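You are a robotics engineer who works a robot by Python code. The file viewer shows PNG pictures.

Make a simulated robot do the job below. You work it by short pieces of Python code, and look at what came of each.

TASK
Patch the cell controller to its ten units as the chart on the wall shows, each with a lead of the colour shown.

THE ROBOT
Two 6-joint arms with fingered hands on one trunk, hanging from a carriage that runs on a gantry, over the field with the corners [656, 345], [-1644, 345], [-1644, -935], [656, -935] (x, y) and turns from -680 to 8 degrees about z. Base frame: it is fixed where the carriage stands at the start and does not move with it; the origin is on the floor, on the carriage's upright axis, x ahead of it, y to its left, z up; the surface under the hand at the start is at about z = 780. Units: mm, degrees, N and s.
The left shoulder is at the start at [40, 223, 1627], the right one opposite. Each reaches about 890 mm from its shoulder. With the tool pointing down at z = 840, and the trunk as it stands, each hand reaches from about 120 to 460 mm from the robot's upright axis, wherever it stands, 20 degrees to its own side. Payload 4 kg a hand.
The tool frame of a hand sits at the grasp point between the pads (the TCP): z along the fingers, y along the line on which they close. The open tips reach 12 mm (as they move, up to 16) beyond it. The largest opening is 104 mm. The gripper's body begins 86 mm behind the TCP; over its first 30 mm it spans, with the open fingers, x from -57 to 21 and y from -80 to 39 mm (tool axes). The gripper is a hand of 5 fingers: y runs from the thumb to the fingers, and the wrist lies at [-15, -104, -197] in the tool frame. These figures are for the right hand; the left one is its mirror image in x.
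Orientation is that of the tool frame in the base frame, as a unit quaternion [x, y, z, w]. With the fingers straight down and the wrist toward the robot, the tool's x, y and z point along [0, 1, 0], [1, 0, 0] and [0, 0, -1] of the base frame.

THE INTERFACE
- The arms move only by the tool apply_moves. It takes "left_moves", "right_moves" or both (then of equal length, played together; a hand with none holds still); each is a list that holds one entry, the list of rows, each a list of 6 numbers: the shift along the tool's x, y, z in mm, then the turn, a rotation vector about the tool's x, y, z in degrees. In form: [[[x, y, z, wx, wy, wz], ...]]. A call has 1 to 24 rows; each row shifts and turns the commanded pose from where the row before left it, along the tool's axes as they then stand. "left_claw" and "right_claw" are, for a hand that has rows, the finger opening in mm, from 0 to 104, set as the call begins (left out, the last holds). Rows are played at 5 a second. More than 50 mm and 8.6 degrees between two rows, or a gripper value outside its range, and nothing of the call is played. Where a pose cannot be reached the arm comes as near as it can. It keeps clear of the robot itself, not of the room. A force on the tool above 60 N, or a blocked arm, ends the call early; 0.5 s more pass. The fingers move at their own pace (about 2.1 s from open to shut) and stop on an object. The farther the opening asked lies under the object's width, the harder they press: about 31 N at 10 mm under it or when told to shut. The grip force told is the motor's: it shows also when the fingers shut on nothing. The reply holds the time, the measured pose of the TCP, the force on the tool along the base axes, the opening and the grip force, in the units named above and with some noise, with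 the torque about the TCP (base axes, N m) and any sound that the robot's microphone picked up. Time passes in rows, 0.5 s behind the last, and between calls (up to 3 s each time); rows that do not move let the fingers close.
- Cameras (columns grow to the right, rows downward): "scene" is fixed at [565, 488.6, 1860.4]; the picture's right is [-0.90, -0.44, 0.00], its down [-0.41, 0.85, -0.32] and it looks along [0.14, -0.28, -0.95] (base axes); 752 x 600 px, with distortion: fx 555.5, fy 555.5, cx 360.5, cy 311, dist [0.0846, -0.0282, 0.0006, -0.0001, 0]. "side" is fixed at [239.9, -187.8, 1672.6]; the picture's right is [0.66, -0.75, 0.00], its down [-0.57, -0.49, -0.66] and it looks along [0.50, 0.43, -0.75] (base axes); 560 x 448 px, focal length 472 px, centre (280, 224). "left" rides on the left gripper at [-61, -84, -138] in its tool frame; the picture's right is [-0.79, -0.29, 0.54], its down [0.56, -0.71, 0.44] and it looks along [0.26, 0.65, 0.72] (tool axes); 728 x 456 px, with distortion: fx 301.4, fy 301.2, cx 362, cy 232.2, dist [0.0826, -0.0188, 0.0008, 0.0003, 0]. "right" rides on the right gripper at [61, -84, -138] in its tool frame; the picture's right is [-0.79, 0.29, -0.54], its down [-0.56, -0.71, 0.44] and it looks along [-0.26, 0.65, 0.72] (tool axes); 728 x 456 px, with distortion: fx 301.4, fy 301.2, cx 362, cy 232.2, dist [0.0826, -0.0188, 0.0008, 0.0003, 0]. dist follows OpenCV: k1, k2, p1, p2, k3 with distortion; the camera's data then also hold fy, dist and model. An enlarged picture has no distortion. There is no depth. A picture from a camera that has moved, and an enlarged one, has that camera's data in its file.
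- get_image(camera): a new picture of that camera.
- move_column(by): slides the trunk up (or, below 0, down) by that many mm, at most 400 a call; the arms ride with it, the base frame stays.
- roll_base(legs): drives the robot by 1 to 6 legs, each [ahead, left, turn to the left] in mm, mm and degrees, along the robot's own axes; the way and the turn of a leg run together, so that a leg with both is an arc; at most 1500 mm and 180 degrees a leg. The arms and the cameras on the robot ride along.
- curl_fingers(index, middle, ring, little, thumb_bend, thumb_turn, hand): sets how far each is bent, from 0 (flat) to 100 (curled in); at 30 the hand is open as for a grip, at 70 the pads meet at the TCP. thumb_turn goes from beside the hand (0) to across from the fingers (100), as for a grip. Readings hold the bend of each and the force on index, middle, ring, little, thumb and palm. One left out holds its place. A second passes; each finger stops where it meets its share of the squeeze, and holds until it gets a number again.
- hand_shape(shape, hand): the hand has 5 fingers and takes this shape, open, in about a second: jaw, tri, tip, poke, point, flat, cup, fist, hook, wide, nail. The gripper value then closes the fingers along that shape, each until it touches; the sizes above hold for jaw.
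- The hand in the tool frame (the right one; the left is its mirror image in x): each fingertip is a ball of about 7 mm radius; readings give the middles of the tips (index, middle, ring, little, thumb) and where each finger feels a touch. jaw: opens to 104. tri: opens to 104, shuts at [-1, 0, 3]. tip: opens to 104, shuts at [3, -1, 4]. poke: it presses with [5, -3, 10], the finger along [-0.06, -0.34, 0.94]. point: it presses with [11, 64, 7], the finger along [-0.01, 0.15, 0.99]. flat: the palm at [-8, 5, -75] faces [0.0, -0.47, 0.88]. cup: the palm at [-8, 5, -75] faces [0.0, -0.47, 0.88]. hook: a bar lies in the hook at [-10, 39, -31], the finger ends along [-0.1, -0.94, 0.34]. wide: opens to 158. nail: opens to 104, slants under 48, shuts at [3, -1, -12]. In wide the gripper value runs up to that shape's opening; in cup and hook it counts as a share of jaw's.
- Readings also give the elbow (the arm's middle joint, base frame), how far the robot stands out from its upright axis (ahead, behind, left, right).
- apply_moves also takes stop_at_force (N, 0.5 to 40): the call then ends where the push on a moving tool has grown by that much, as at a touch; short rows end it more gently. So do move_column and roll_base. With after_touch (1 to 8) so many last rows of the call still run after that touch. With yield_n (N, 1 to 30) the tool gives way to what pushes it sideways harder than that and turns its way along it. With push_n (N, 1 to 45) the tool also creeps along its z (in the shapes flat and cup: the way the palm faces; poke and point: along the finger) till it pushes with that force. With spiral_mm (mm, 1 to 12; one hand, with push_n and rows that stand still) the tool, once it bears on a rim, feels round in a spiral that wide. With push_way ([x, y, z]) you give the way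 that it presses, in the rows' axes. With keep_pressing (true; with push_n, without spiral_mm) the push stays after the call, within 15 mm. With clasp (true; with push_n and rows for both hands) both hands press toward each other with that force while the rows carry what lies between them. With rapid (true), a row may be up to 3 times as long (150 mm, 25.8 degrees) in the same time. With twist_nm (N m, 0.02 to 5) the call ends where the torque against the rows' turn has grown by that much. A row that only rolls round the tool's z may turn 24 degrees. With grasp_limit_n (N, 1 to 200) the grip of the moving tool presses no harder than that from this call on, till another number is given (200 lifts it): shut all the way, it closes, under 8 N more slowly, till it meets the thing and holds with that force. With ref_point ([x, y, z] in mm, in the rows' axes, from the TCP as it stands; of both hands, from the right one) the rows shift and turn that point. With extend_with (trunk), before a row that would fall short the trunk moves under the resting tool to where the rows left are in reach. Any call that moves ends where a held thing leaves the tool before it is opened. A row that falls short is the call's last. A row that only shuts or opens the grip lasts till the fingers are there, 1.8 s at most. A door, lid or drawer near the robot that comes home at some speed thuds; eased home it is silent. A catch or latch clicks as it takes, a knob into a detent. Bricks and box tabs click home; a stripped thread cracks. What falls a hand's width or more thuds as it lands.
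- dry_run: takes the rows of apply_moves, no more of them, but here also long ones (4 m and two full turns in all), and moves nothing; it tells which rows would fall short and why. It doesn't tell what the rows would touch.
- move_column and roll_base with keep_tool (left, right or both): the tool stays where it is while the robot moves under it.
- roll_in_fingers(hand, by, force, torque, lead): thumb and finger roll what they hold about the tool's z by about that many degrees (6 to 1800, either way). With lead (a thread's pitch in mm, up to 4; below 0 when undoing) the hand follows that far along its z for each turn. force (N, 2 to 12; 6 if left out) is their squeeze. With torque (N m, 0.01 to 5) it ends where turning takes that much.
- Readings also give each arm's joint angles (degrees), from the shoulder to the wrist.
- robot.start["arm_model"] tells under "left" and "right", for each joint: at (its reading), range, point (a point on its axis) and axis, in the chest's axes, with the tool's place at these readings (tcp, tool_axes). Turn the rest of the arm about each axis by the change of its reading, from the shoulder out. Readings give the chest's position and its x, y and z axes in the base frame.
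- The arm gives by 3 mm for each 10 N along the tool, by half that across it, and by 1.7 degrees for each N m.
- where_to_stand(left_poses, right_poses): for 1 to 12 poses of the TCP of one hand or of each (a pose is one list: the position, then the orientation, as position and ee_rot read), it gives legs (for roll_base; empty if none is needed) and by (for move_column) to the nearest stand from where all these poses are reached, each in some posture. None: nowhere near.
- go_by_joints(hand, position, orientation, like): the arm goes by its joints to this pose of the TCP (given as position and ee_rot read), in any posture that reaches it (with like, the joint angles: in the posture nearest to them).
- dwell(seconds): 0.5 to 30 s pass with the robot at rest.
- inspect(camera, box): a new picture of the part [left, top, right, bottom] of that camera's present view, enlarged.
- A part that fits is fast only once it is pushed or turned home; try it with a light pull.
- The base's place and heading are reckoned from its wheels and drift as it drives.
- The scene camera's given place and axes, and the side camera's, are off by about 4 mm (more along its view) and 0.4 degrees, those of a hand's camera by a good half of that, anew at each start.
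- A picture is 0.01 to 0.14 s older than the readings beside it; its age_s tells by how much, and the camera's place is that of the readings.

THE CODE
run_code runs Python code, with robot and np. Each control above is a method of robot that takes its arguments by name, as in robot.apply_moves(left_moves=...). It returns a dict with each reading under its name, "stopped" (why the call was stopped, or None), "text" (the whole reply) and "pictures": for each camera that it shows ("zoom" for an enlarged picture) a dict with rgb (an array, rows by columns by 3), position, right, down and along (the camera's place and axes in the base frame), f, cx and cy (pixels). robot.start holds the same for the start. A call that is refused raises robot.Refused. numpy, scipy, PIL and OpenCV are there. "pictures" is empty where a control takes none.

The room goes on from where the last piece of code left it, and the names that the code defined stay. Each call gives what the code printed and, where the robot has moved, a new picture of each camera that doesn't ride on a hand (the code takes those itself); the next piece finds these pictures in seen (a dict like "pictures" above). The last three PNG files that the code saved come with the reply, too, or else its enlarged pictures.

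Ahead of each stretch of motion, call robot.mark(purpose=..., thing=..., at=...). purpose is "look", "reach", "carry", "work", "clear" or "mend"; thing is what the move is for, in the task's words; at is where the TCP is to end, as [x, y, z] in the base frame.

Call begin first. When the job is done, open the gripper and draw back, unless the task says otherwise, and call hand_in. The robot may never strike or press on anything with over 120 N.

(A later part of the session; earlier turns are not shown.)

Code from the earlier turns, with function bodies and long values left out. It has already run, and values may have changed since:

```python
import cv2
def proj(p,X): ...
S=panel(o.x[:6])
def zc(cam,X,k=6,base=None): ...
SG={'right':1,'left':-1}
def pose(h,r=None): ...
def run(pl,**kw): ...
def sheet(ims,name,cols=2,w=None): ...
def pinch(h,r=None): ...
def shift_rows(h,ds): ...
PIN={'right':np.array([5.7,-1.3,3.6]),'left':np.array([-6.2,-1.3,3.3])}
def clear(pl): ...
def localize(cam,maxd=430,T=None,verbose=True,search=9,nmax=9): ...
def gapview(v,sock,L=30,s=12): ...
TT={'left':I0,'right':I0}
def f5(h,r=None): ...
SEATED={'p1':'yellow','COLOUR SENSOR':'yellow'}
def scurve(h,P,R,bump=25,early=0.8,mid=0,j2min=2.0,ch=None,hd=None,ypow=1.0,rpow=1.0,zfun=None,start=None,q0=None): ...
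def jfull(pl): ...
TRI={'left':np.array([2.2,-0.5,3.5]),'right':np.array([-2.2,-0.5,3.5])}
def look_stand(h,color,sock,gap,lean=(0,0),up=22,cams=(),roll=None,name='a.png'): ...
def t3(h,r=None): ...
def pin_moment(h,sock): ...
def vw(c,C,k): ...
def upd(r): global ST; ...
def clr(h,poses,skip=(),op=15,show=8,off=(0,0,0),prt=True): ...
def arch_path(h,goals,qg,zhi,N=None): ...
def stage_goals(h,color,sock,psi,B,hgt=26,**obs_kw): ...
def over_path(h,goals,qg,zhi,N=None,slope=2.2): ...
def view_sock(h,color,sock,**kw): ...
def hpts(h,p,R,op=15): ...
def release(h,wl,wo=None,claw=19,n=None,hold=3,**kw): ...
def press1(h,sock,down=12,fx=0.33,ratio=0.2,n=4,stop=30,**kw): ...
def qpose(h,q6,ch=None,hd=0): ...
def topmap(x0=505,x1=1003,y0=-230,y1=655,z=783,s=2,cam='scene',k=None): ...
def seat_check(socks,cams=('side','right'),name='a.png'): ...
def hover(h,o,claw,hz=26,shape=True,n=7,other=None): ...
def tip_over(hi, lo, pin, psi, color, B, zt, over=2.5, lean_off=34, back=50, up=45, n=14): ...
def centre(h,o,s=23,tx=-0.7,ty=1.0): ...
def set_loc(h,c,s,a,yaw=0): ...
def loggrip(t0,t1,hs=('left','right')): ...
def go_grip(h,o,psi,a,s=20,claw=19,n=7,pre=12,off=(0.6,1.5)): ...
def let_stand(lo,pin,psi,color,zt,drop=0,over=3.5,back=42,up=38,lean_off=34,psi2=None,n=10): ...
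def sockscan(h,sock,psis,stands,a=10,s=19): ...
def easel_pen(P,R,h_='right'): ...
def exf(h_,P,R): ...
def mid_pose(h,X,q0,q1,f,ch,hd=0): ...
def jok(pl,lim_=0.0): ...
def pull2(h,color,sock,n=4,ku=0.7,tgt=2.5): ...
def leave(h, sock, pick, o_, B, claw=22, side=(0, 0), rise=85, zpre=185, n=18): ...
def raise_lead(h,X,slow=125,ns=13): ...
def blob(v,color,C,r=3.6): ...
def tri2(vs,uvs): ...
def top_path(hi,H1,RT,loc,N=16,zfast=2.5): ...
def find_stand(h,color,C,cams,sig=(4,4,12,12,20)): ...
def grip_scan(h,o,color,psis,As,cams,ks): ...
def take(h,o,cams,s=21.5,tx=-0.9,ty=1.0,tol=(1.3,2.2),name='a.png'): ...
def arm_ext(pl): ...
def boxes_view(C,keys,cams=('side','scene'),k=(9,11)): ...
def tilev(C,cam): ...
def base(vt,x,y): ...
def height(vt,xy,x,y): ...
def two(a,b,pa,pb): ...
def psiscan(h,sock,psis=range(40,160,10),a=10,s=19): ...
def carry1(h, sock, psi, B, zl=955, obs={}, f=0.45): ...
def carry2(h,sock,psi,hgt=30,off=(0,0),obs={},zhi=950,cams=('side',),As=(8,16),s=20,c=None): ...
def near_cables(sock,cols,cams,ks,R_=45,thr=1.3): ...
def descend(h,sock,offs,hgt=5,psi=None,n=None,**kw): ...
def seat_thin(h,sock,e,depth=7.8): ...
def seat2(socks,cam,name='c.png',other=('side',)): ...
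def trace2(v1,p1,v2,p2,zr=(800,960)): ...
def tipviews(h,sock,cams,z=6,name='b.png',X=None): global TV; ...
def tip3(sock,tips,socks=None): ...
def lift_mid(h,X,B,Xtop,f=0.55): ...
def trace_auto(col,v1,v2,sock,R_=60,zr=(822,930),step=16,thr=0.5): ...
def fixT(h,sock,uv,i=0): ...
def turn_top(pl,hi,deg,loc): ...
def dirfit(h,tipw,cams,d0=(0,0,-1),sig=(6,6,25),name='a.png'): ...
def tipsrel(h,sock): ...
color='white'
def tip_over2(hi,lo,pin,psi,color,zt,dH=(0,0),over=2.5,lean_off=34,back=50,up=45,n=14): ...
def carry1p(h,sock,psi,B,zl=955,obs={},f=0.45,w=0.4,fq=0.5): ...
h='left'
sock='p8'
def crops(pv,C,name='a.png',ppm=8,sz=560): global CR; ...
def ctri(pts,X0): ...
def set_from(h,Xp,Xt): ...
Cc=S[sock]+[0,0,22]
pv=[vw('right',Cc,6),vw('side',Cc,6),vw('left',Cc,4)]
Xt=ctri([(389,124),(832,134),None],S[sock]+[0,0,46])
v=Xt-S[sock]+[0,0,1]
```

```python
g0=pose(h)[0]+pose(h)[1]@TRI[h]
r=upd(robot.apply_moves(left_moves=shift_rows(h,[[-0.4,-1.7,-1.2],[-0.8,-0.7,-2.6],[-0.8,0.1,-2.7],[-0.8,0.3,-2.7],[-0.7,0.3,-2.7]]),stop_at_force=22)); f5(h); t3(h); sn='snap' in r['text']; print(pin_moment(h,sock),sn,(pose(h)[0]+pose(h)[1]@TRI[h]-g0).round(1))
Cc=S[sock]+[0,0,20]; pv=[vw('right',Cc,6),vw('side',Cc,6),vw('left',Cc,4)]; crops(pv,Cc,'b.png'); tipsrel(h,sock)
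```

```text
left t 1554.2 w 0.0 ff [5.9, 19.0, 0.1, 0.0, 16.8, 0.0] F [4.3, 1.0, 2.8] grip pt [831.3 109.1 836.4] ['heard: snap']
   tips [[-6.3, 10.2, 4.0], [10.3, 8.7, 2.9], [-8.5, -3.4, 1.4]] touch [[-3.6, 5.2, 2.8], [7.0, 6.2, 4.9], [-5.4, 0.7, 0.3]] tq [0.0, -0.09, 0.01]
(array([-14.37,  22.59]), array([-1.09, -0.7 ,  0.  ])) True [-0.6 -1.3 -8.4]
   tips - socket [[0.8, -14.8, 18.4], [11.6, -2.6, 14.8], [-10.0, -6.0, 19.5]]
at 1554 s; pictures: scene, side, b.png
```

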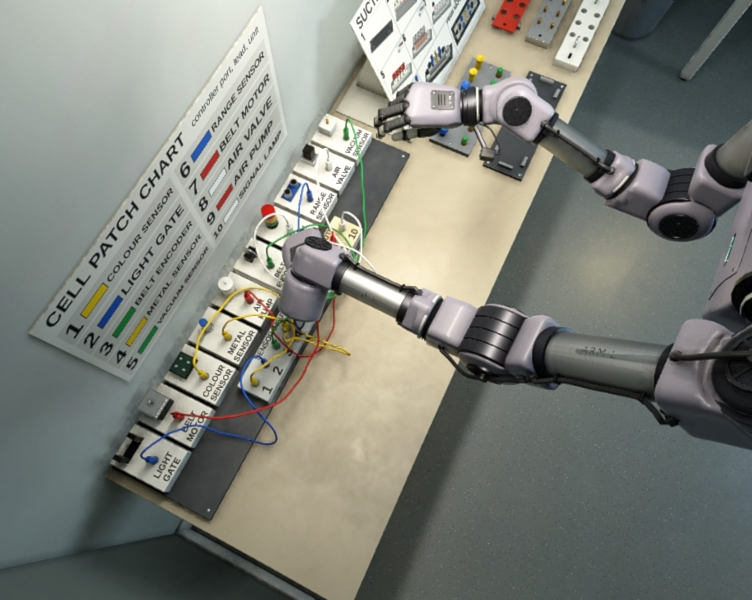

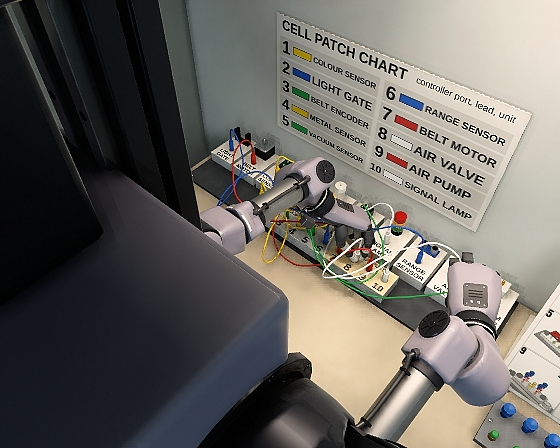

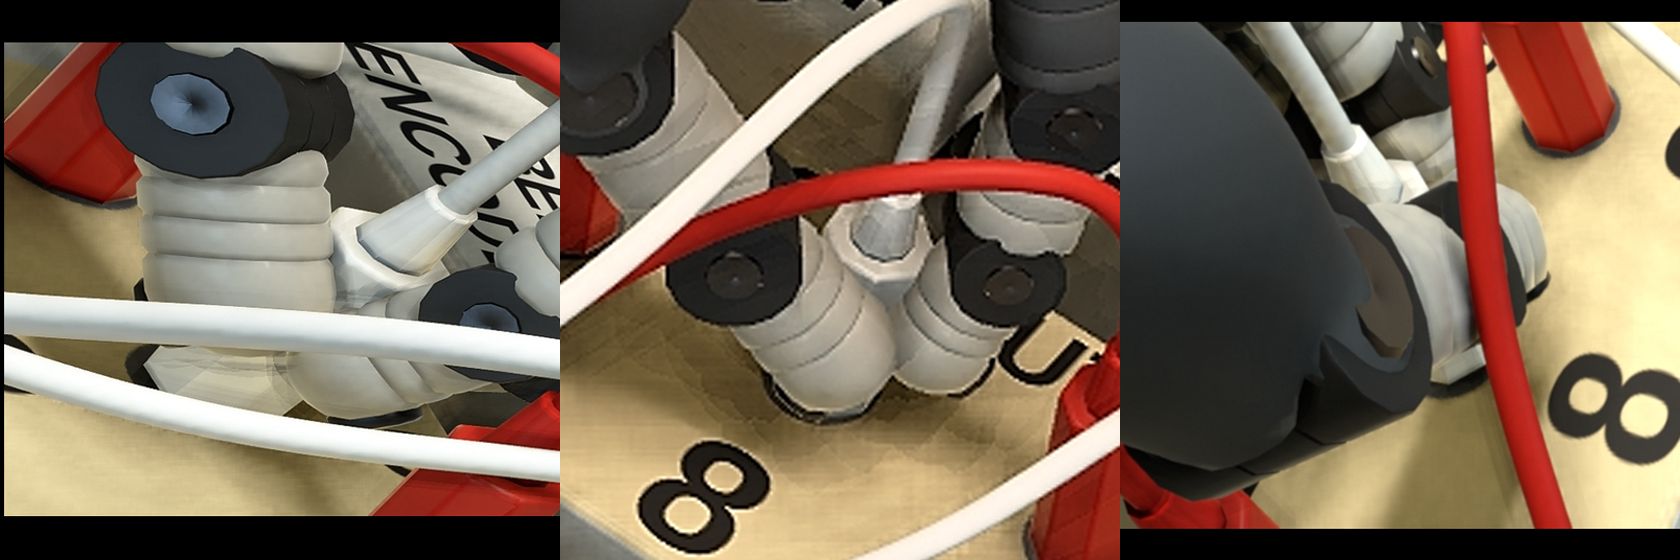

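```python
Xt=ctri([(450,203),(898,200),(1345,146)],S[sock]+[0,0,41]); Xt=ctri([(450,203),(898,200),None],S[sock]+[0,0,41]); v=Xt-S[sock]+[0,0,1]; print(v,np.degrees(v[:2]/v[2]),'gap',np.linalg.norm(v)-1-40)
```

```text
[834.6 103.8 862.8] res [-15.   2.  11. -12.  -1.  -3.]
[833.7 102.8 864. ] res [-13.  -1.  14. -10.]
[ 1.57 -6.48 43.04] [ 2.09 -8.63] gap 2.556660934088903
at 1554 s; pictures: none, as the robot has not moved
```

```python
robot.mark(purpose='mend',thing='ease the grip on the white plug in port 8',at=[float(v) for v in pose(h)[0]+[1,2,4]])
r=upd(robot.apply_moves(left_moves=shift_rows(h,[[1.2,1.0,0.5],[1.2,1.0,0.5],[0.5,0.3,2.5],[0.3,0,2.5]]),left_claw=23)); f5(h); t3(h)
oo=look_stand(h,color,sock,0.3,up=19.5,cams=('side',)); tipsrel(h,sock); tipviews(h,sock,('left','right','side'),z=6)
```

```text
left t 1555.4 w 23.4 ff [0.0, 0.0, 0.1, 0.1, 0.1, 0.1] F [0.7, 0.4, -0.2] grip pt [829.4 110.7 837.5] []
   tips [[-6.2, 19.3, 3.8], [9.9, 18.9, 3.8], [-0.9, -19.5, 3.6]] touch [None, None, None] tq [0.03, -0.02, 0.01]
   p8 gap 0.9 lean (x,y) [ 0.6 -1.8] roll -38 sd [0.25 0.22 0.22] [(42, 129), (109, 207), (33, 47)]
   plug axis - grip centre [ 3.4 -1.3  2.2] in tool [ 0.9  3.6 -2. ]
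   tips - socket [[5.1, -18.6, 22.9], [16.2, -7.7, 18.5], [-18.4, 12.0, 16.4]]
at 1555 s; pictures: scene, side, a.png, b.png
```

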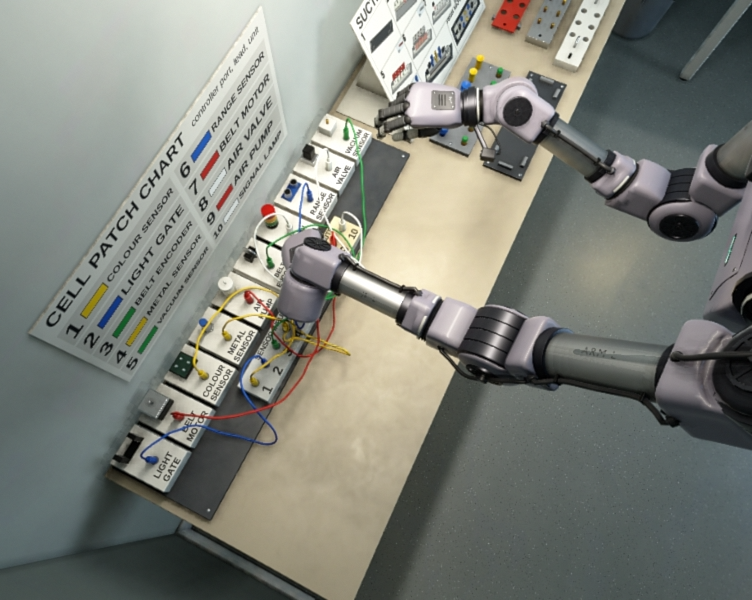

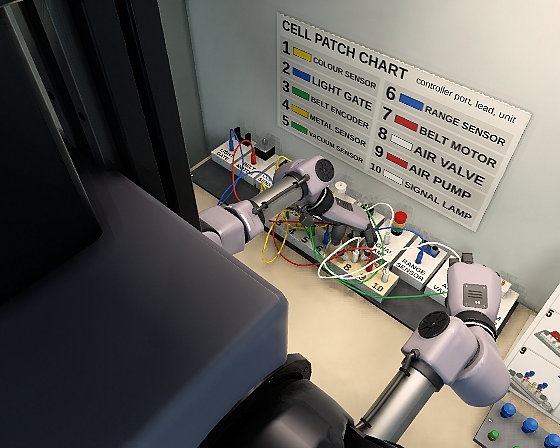

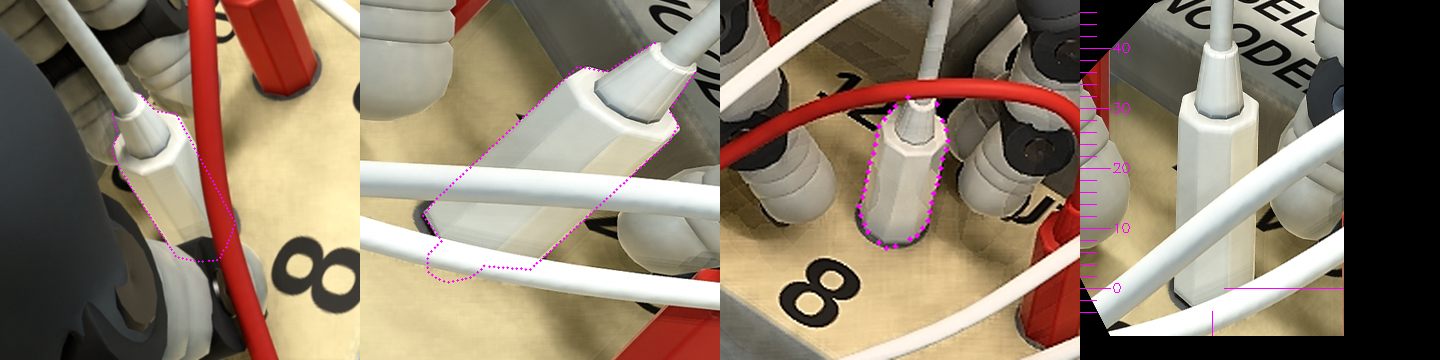

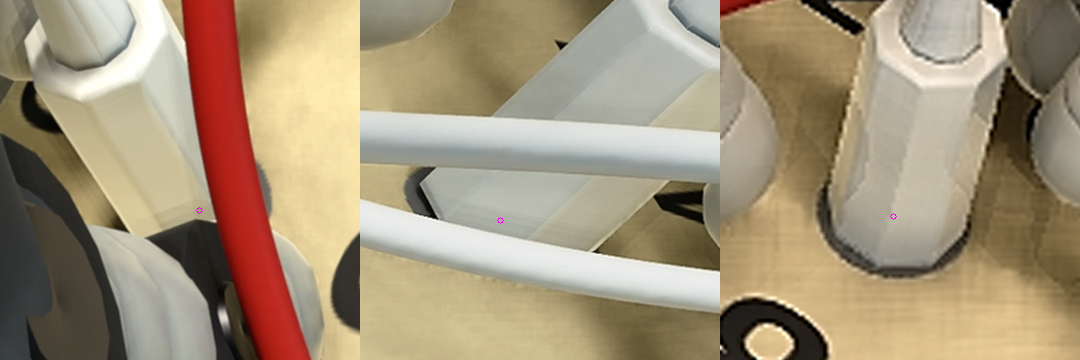

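```python
robot.mark(purpose='work',thing='press white plug home in p8',at=[float(v) for v in pose(h)[0]+[2.5,-0.3,1]])
p,R=pose(h); d=oo['d']-R@np.array([-0.7,1.3,0]); print(d)
r=upd(robot.apply_moves(left_moves=shift_rows(h,[d/2]*2)))
r=upd(robot.curl_fingers(hand=h,index=70.4,middle=70.6,thumb_bend=70.5,thumb_turn=100)); f5(h); t3(h); print(pin_moment(h,sock))
oo=look_stand(h,color,sock,0.5,up=19.5,cams=('side',)); tipsrel(h,sock)
```

```text
[2.97 0.03 1.82]
  left t 1557.3 w 7.0 ff [5.8, 4.7, 0.0, 0.1, 12.1, 0.0] F [-1.6, 0.3, 0.9] grip pt [833.9 111.4 840.1] []
   tips [[-6.0, 10.6, 4.2], [10.4, 9.0, 4.0], [1.7, -9.8, 3.3]] touch [[-2.6, 8.0, 1.9], [6.7, 4.9, 3.9], [1.3, -5.1, 4.3]] tq [0.0, 0.0, -0.02]
(array([ -7.61, -43.74]), array([ 1.76, -0.31,  0.  ]))
   p8 gap 0.9 lean (x,y) [ 4.1 -1.7] roll -41 sd [0.28 0.17 0.15] [(46, 131), (74, 211), (28, 50)]
   plug axis - grip centre [ 0.1 -2.6  0. ] in tool [-1.6  1.9  0.7]
   tips - socket [[3.3, -11.7, 23.4], [13.8, 0.2, 18.9], [-5.4, 7.9, 19.5]]
at 1557 s; pictures: scene, side, a.png
```

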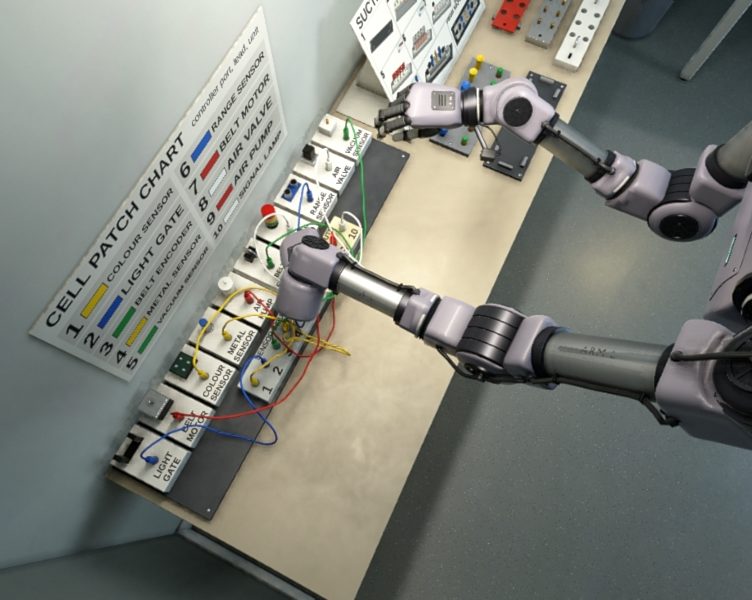

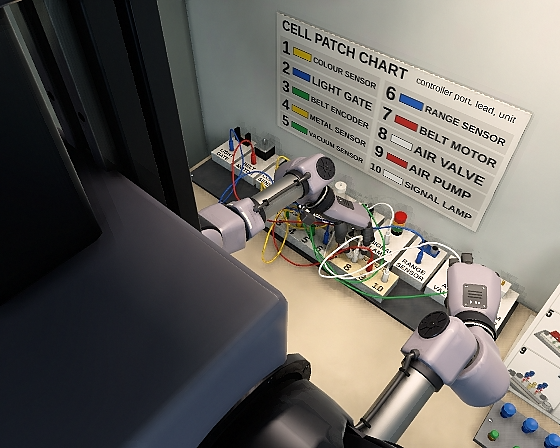

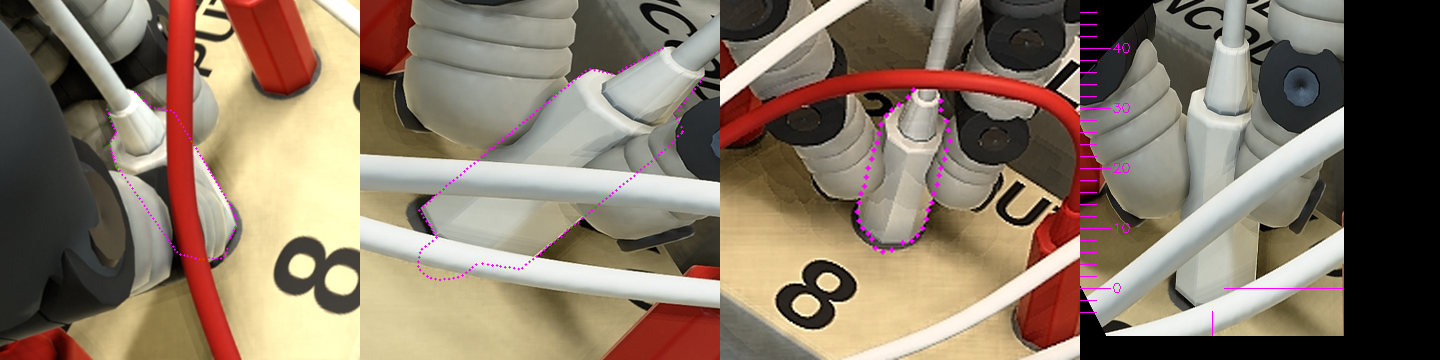

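```python
r=upd(robot.apply_moves(left_moves=shift_rows(h,[[-1.9,0.6,-1.2],[-1.3,0.4,-2],[-1.1,0.3,-2]]),stop_at_force=12)); f5(h); t3(h); print(pin_moment(h,sock),'snap' in r['text'])
oo=look_stand(h,color,sock,0.2,up=19.5,cams=('side',)); tipviews(h,sock,('left','right','side'),z=6)
```

```text
left t 1558.4 w 7.0 ff [6.1, 5.0, 0.1, 0.0, 7.4, 0.0] F [0.8, 0.8, 6.6] grip pt [832.9 112.3 839.2] []
   tips [[-5.2, 8.6, 4.6], [9.2, 6.6, 4.8], [0.0, -11.7, 4.0]] touch [[-3.2, 4.9, 4.4], [6.1, 4.1, 6.8], [0.2, -7.3, 4.9]] tq [0.01, 0.03, -0.02]
(array([-11.7 ,  59.03]), array([-2.6 , -0.52,  0.  ])) False
   p8 gap 0.4 lean (x,y) [0.3 2.4] roll -45 sd [0.25 0.14 0.14] [(51, 121), (89, 208), (26, 49)]
   plug axis - grip centre [-0.7 -2.1  1.6] in tool [-2.3  1.3 -0.8]
at 1558 s; pictures: scene, side, a.png, b.png
```

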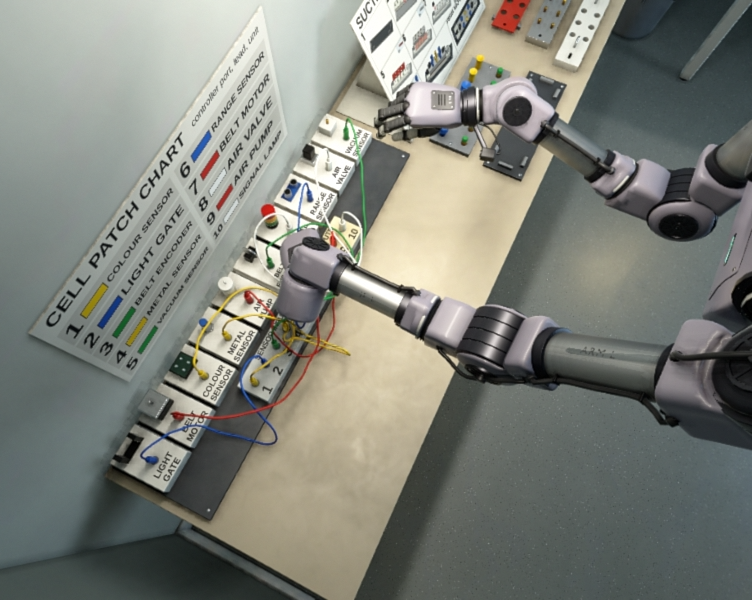

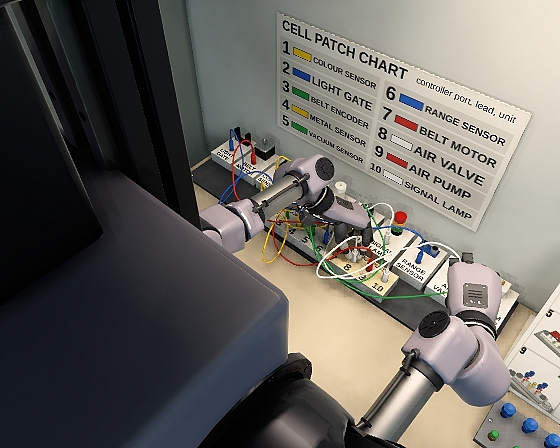

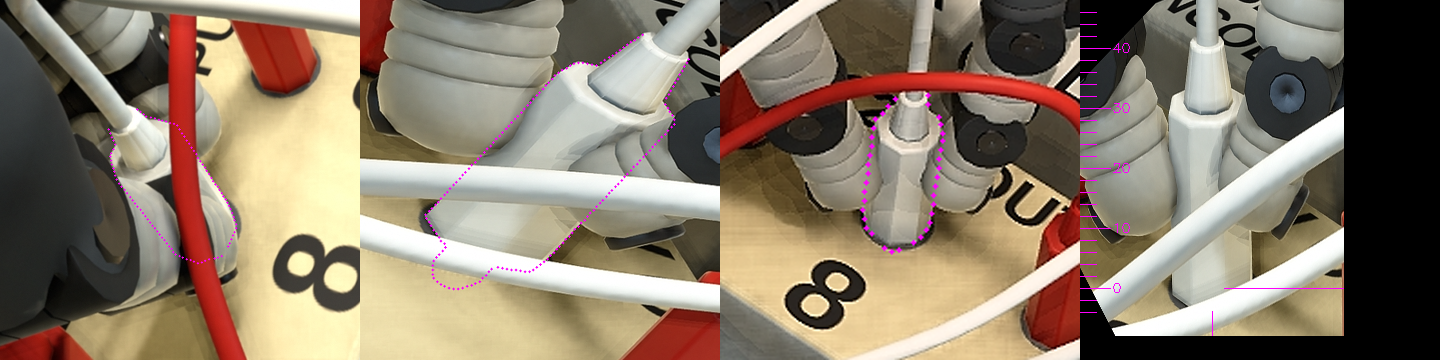

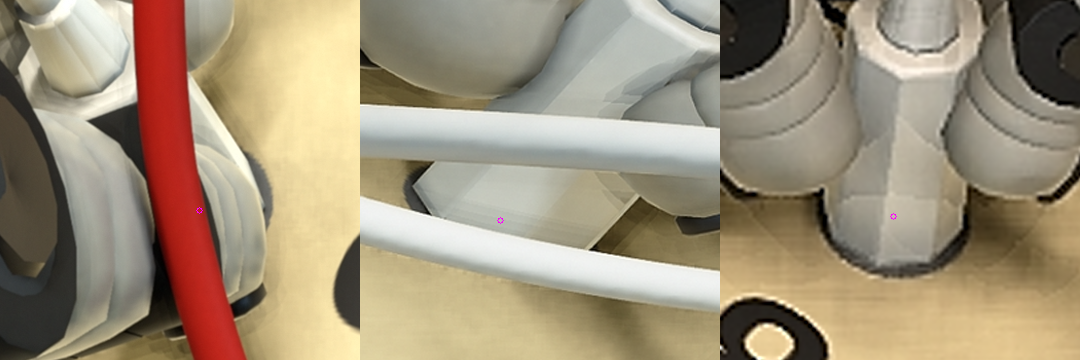

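```python
robot.mark(purpose='work',thing='light pull on white plug in p8',at=[float(v) for v in pose(h)[0]+[0,0,1]])
r=upd(robot.apply_moves(left_moves=shift_rows(h,[np.array([3.3,-1.5,5.6])/3]*3))); f5(h); t3(h)
oo=look_stand(h,color,sock,0.2,up=19.5,cams=('side',))
```

```text
left t 1559.5 w 7.2 ff [3.9, 2.5, 0.0, 0.1, 6.3, 0.0] F [-0.3, 1.3, -0.7] grip pt [832.1 110.3 839.7] []
   tips [[-5.2, 8.6, 4.6], [9.6, 8.0, 3.0], [1.5, -12.5, 3.8]] touch [[-3.2, 4.5, 2.9], [5.9, 4.8, 3.3], [0.9, -6.9, 5.1]] tq [0.07, 0.04, 0.01]
   p8 gap 0.3 lean (x,y) [ 0.5 -0.2] roll -44 sd [0.25 0.15 0.15] [(48, 123), (81, 204), (26, 49)]
   plug axis - grip centre [ 0.5 -0.5  1.2] in tool [-0.3  0.9 -1. ]
at 1560 s; pictures: scene, side, a.png
```

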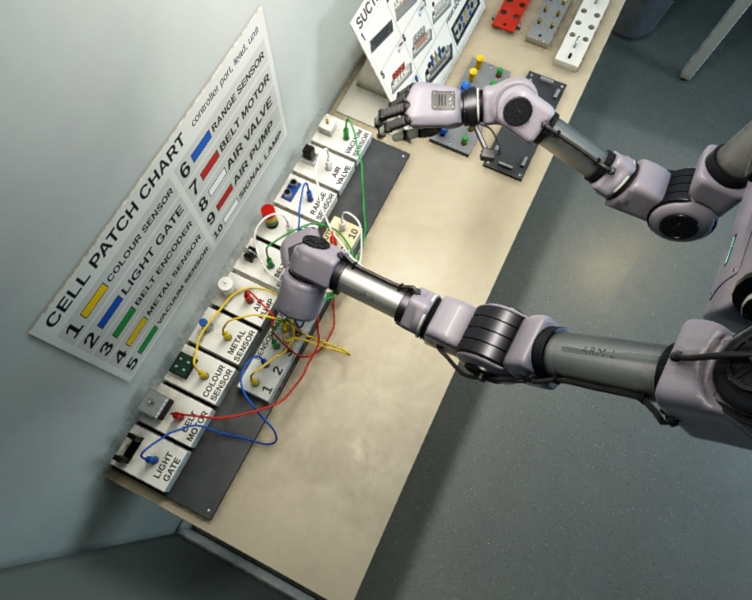

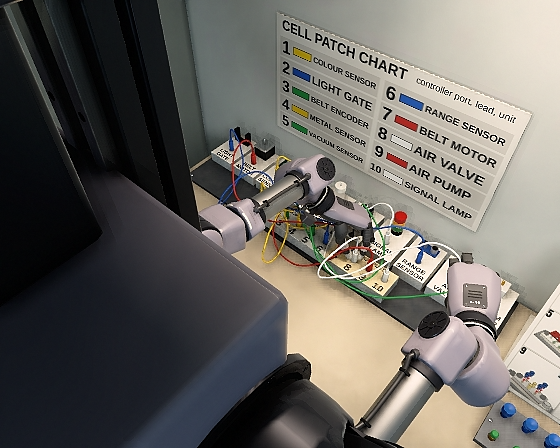

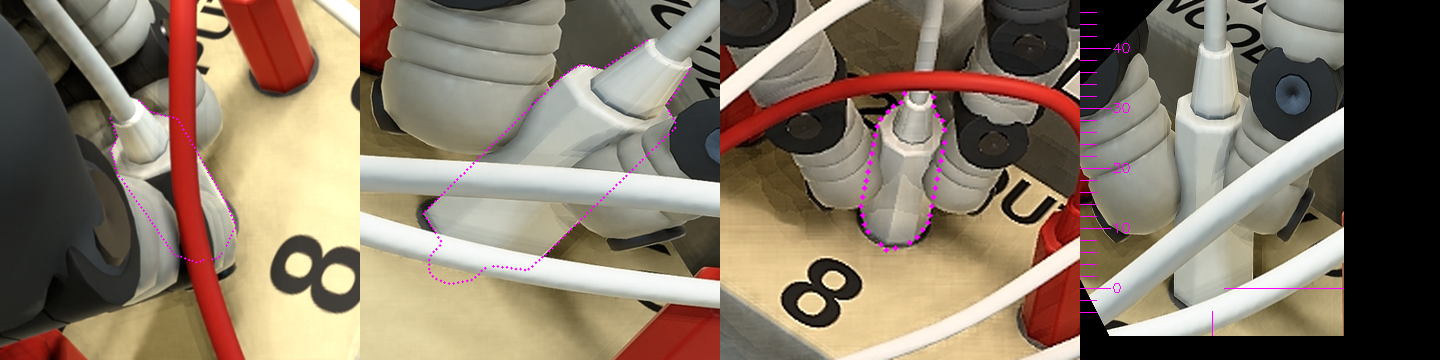

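```python
r=upd(robot.apply_moves(left_moves=shift_rows(h,[np.array([0.9,-0.1,2.6])/2]*2))); f5(h); t3(h)
oo=look_stand(h,color,sock,0.2,up=19.5,cams=('side',))
C=S[sock]+[0,0,50]; sheet([vw('right',C,2),zc('side',C,4),vw('left',C,1)],'b.png',2)
```

```text
left t 1560.1 w 6.5 ff [5.7, 5.5, 0.0, 0.0, 10.7, 0.0] F [-0.6, 1.2, -4.7] grip pt [831.6 112.3 839. ] []
   tips [[-6.5, 10.2, 4.7], [9.4, 9.1, 4.3], [1.8, -9.8, 4.4]] touch [[-3.2, 6.1, 2.5], [6.7, 5.7, 4.7], [1.4, -4.4, 4.2]] tq [0.06, -0.03, 0.02]
   p8 gap 0.4 lean (x,y) [ 2.1 -1.1] roll -46 sd [0.26 0.15 0.15] [(52, 127), (76, 208), (27, 50)]
   plug axis - grip centre [ 0.8 -3.8  2.1] in tool [-2.5  3.4 -1. ]
at 1560 s; pictures: scene, side, a.png, b.png
```

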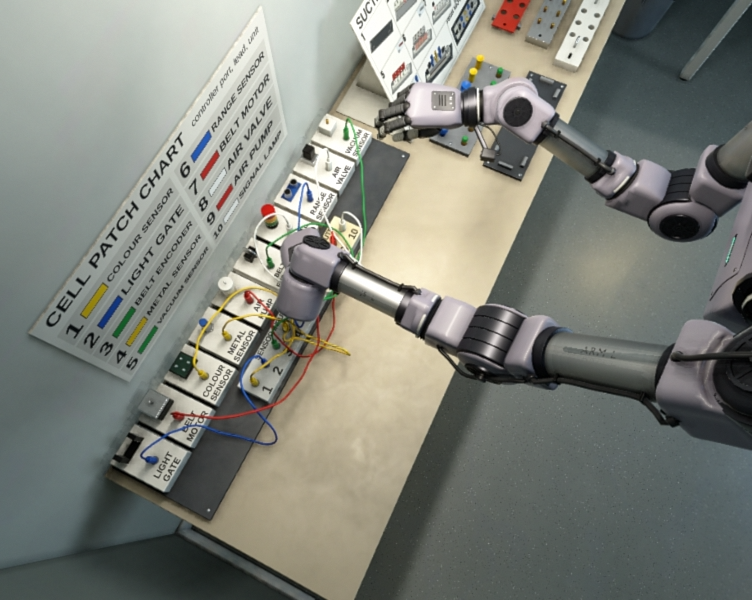

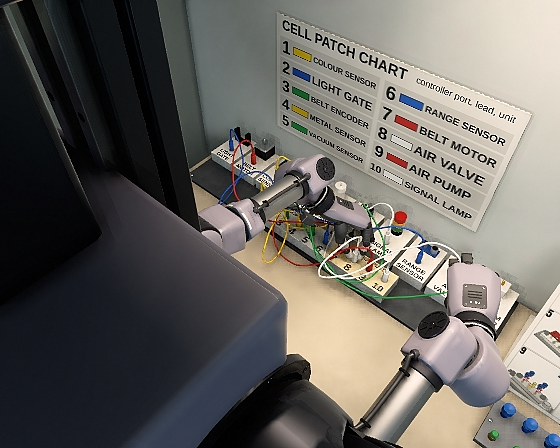

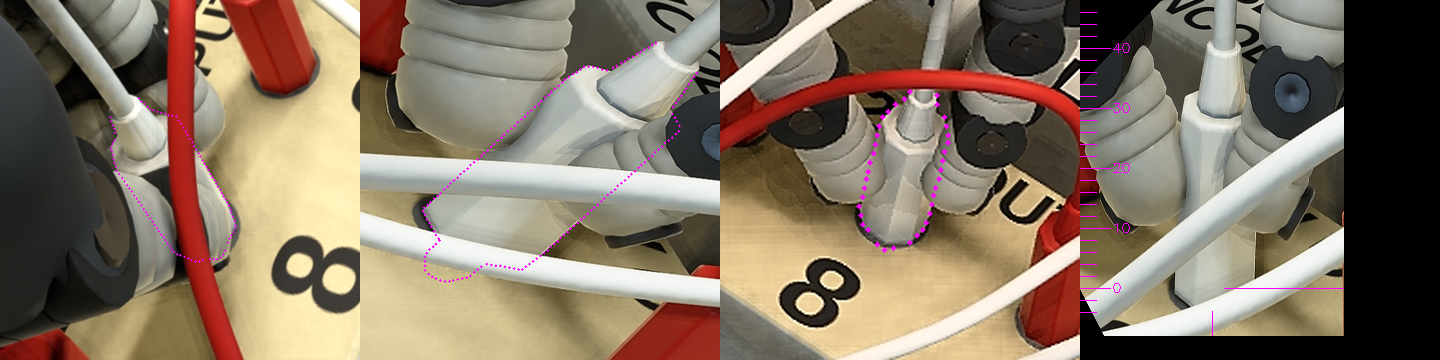

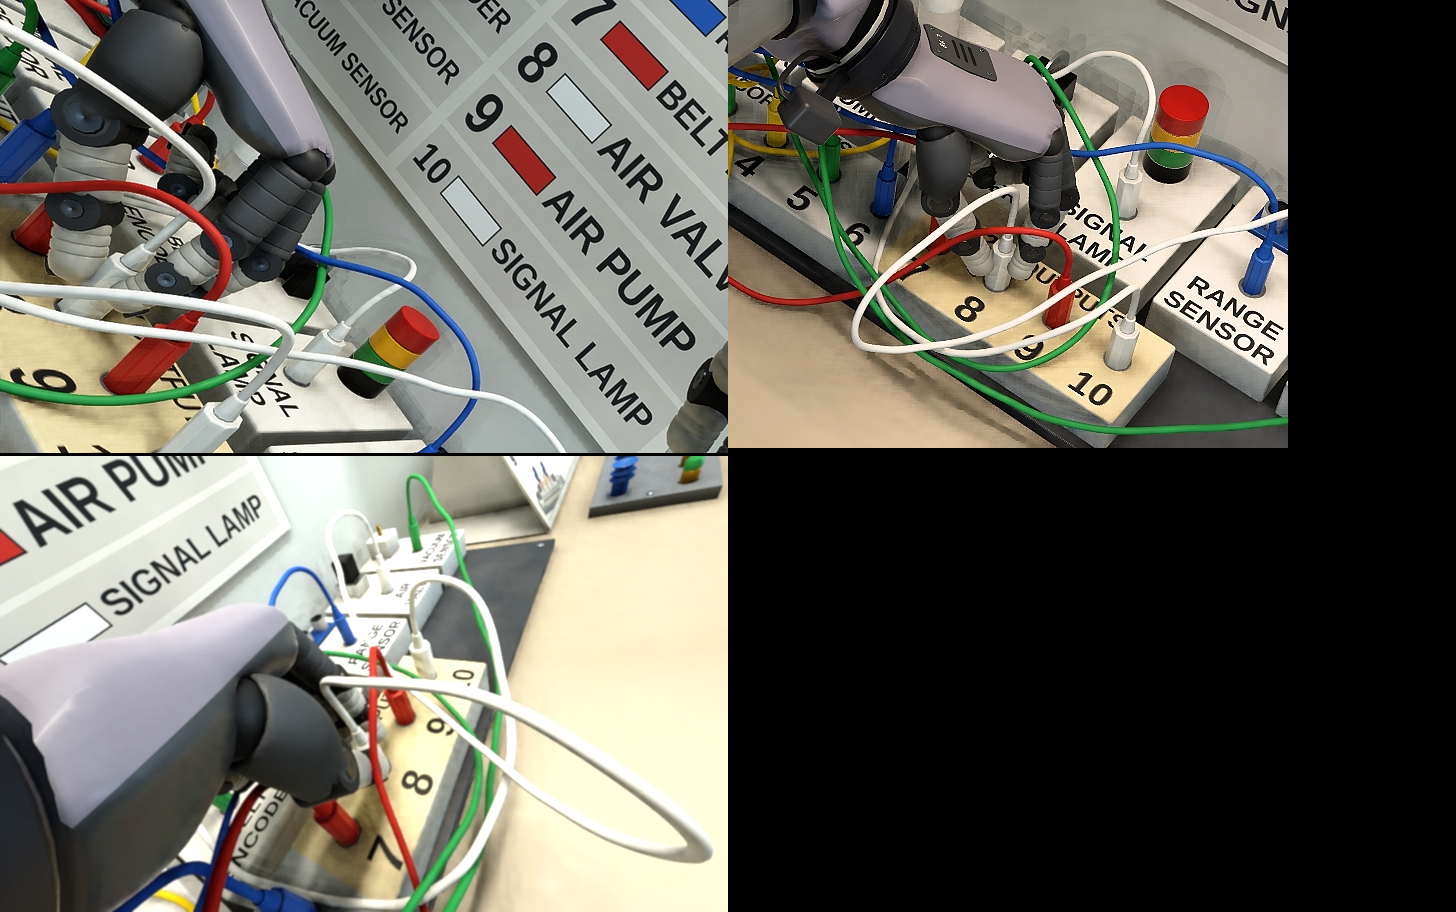

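```python
SEATED['p8']='white'; HOLD=set()
P=pinch(h); R=pose(h)[1]
gl=qpose('left',[-8,10,122,36,-73,-9]); gr=qpose('right',[-17,14,128,36,-60,-20]); print(gl[0],gr[0])
gl=(gl[0]+[0,0,40],gl[1]); gr=(gr[0]+[0,0,30],gr[1])
w=[(P+[1,-1,14],R),(P+[3,-1,50],R),(P+[3,0,125],R)]; w+=scurve(h,*gl,bump=25,start=w[-1])[2:]
pl=release(h,w,scurve('right',*gr,bump=5),n=20); jfull(pl); clear(pl); clr(h,pl[h],op=17,skip=('p8',),show=12); clr('right',pl['right'],op=17,show=60); print(jok(pl))
for k in pl: print('  ',k,[(p+R_@PIN[k]).round(0).astype(int).tolist() for p,R_ in pl[k]][::2])
robot.mark(purpose='clear',thing='let go of the white plug in port 8',at=[float(v) for v in pl['left'][-1][0]])
if jok(pl):
    r=run({k:v[:10] for k,v in pl.items()},left_claw=22); f5('left')
    C=S['p8']+[0,0,70]; sheet([zc('side',C,3.5),zc('scene',C,4),vw('left',C,1),vw('right',C,1.5)],'a.png',2)
```

```text
[666.74 220.46 954.69] [ 650.2  -190.99  961.34]
  left 23 rows; end q [ -6.  11. 127.  36. -79.  -4.] j2 margin 8.0 err 0.0 min|q6| 64 max joint step 6 row max 19 mm 2.1 deg
  right 23 rows; end q [-16.  16. 132.  35. -64. -16.] j2 margin 3.3 err 0.0 min|q6| 40 max joint step 2 row max 8 mm 1.3 deg
  left lowest 833 lowest over panel 833 max x 902 y 84..381
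  right lowest 961 lowest over panel 968 max x 825 y -339..-87
  hands apart 201; pinch distance max 423
   left clear: p7/rDIP 10 @0, ctrl/ttip 10 @0, p9/iDIP 11 @0
   right clear: >60
True
   left [[825, 107, 841], [825, 107, 841], [827, 106, 867], [828, 106, 903], [828, 107, 941], [827, 108, 970], [800, 127, 989], [773, 146, 1000], [745, 166, 1005], [716, 186, 1004], [688, 206, 999], [667, 220, 995]]
   right [[797, -109, 975], [784, -116, 979], [770, -124, 982], [757, -131, 984], [743, -139, 986], [729, -147, 987], [716, -154, 989], [702, -162, 989], [688, -170, 990], [674, -177, 991], [661, -185, 991], [650, -191, 991]]
  left t 1562.6 w 24.7 ff [0.1, 0.1, 0.0, 0.0, 0.0, 0.0] F [-0.4, -0.7, 0.0] grip pt [837.9 112.1 959.8] []
at 1563 s; pictures: scene, side, a.png
```

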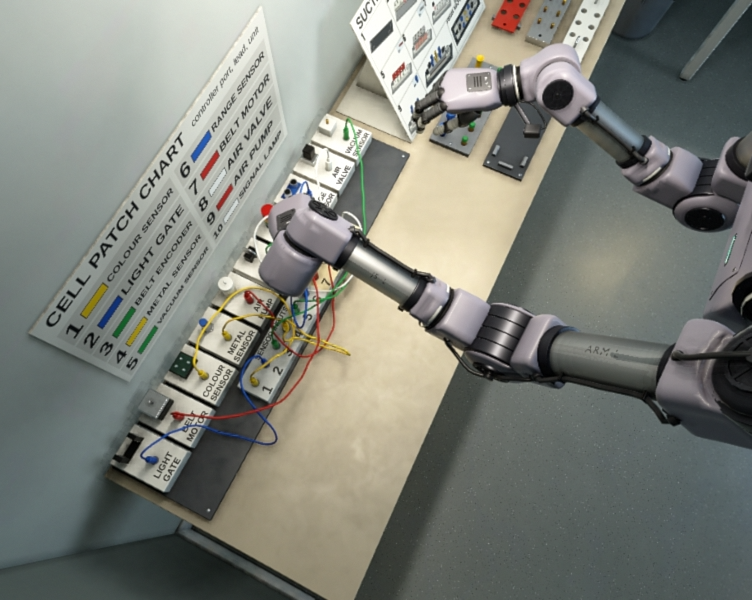

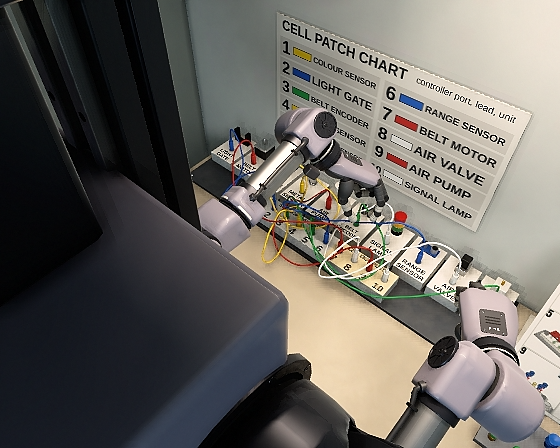

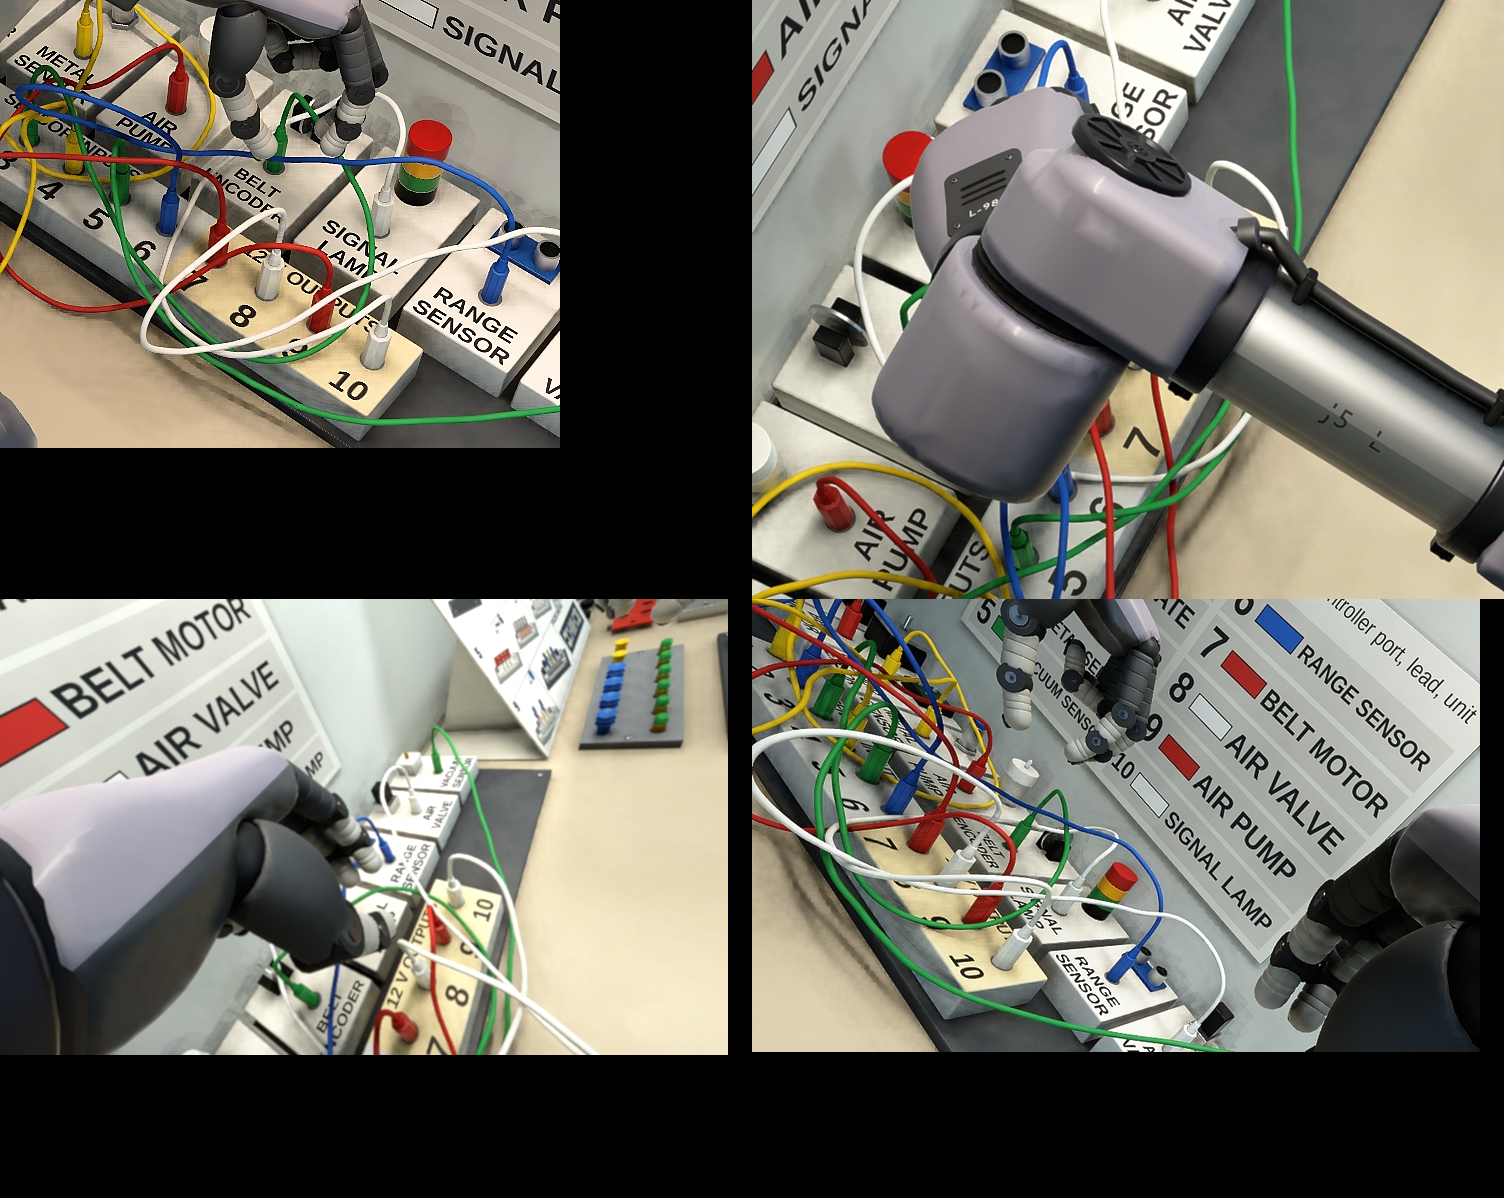

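```python
TT['right']=localize('right',T=TT['right'],maxd=600) or TT['right']
def seatsheet(cam,socks,name,L=46,s=6,cols=7):
    ims=[]
    for k in socks:
        v=vw(cam,S[k]+[0,0,16],6); im=np.ascontiguousarray(gapview(v,k,L=L,s=s)); cv2.putText(im,k,(50,16),0,0.5,(0,0,0),3); cv2.putText(im,k,(50,16),0,0.5,(255,255,255),1); ims.append(im)
    sheet(ims,name,cols)
ports=['p%d'%i for i in range(1,11)]; units=[k for k in S if k not in ports]; print(len(SEATED),SEATED)
seatsheet('right',ports+['AIR VALVE','RANGE SENSOR','SIGNAL LAMP','BELT ENCODER','AIR PUMP','METAL SENSOR','COLOUR SENSOR'],'a.png',cols=6)
```

```text
right 12 marks, residual med 0.04 max 0.09 panel-odom at pinch [ 0.09 -0.88  0.26] rot [ 0.02  0.16 -0.  ]
20 {'p1': 'yellow', 'COLOUR SENSOR': 'yellow', 'LIGHT GATE': 'blue', 'p2': 'blue', 'p9': 'red', 'AIR PUMP': 'red', 'METAL SENSOR': 'yellow', 'p4': 'yellow', 'p10': 'white', 'SIGNAL LAMP': 'white', 'p3': 'green', 'BELT ENCODER': 'green', 'p5': 'green', 'VACUUM SENSOR': 'green', 'p7': 'red', 'BELT MOTOR': 'red', 'RANGE SENSOR': 'blue', 'p6': 'blue', 'AIR VALVE': 'white', 'p8': 'white'}
at 1563 s; pictures: a.png
```

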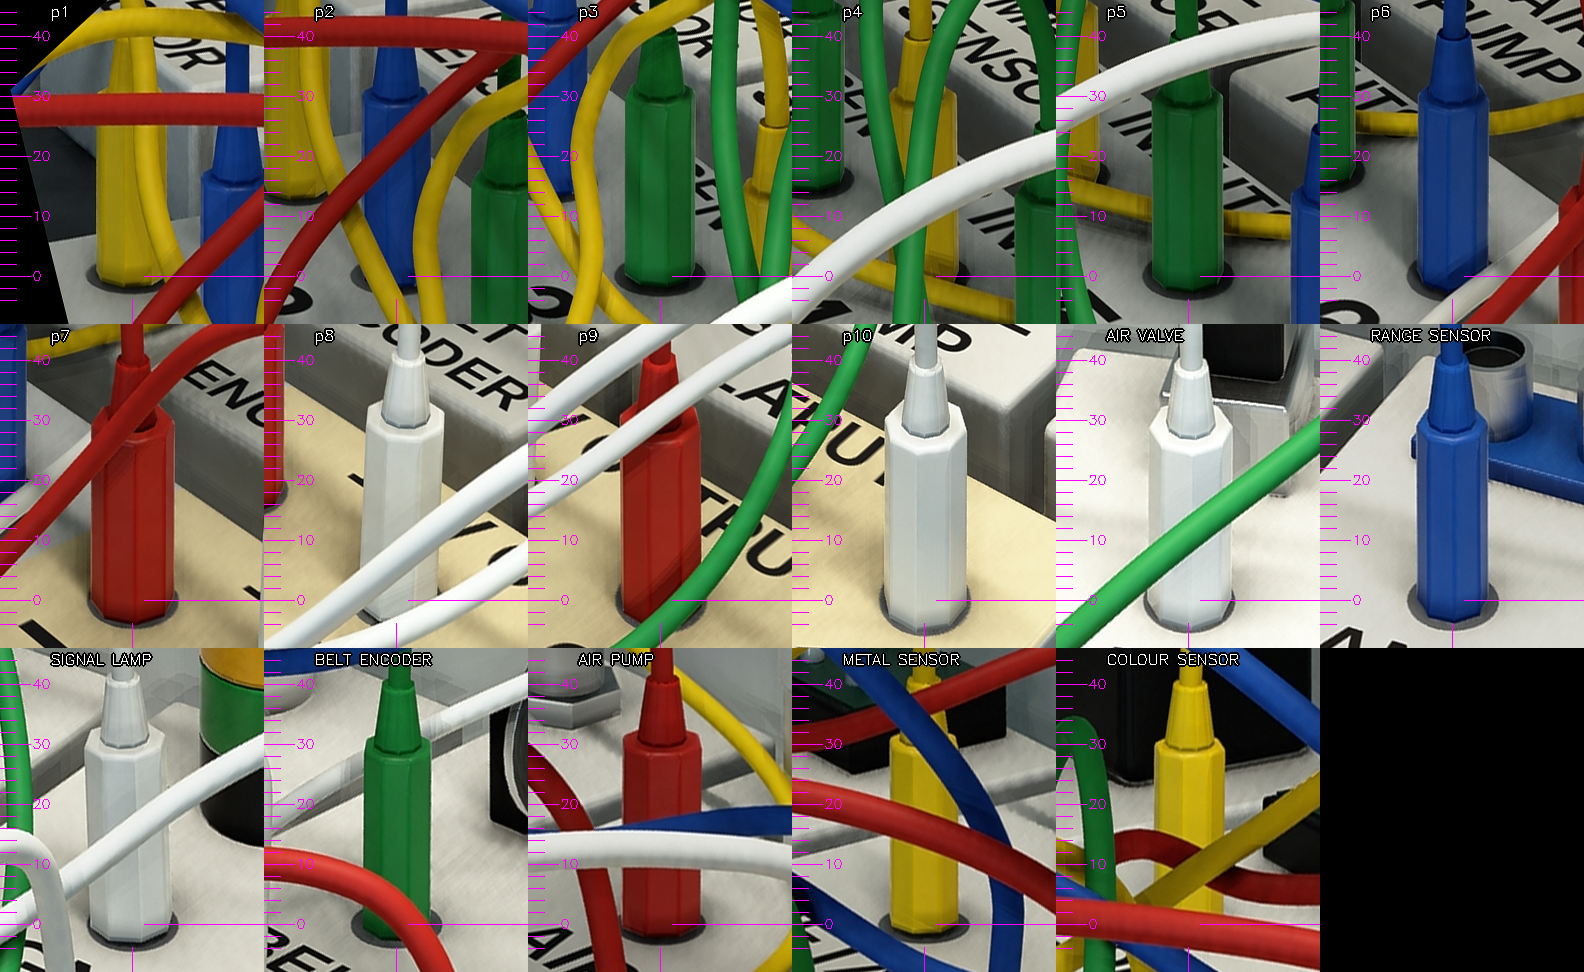

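```python
robot.mark(purpose='clear',thing='draw both hands back from the panel',at=[float(v) for v in pl['left'][-1][0]])
r=run({k:v[10:] for k,v in pl.items()},left_claw=70,right_claw=70); f5('left'); f5('right')
for h_ in SG: TT[h_]=localize(h_,T=TT[h_],maxd=600) or TT[h_]
seatsheet('left',['p1','p2','p3','p4','LIGHT GATE','BELT MOTOR','COLOUR SENSOR','METAL SENSOR'] if False else [k for k in S if (lambda u:0<u[0]<728 and 0<u[1]<456)(proj(vw('left',None,1),S[k]))],'a.png',cols=7)
seatsheet('scene',list(S),'b.png',cols=7)
```

```text
left t 1565.8 w 67.2 ff [0.0, 0.0, 0.0, 0.0, 0.0, 0.0] F [-0.3, 0.1, -0.4] grip pt [671.6 226.5 992.4] []
  right t 1565.8 w 70.2 ff [0.0, 0.0, 0.0, 0.0, 0.0, 0.0] F [0.1, -0.5, 0.1] grip pt [ 653.9 -198.2  990.7] []
right 13 marks, residual med 0.04 max 0.08 panel-odom at pinch [ 0.52  1.11 -0.18] rot [ 0.01  0.11 -0.04]
left 4 marks, residual med 0.02 max 0.03 panel-odom at pinch [-1.1  -0.3   1.83] rot [-0.02 -0.04 -0.08]
at 1566 s; pictures: scene, side, a.png, b.png
```

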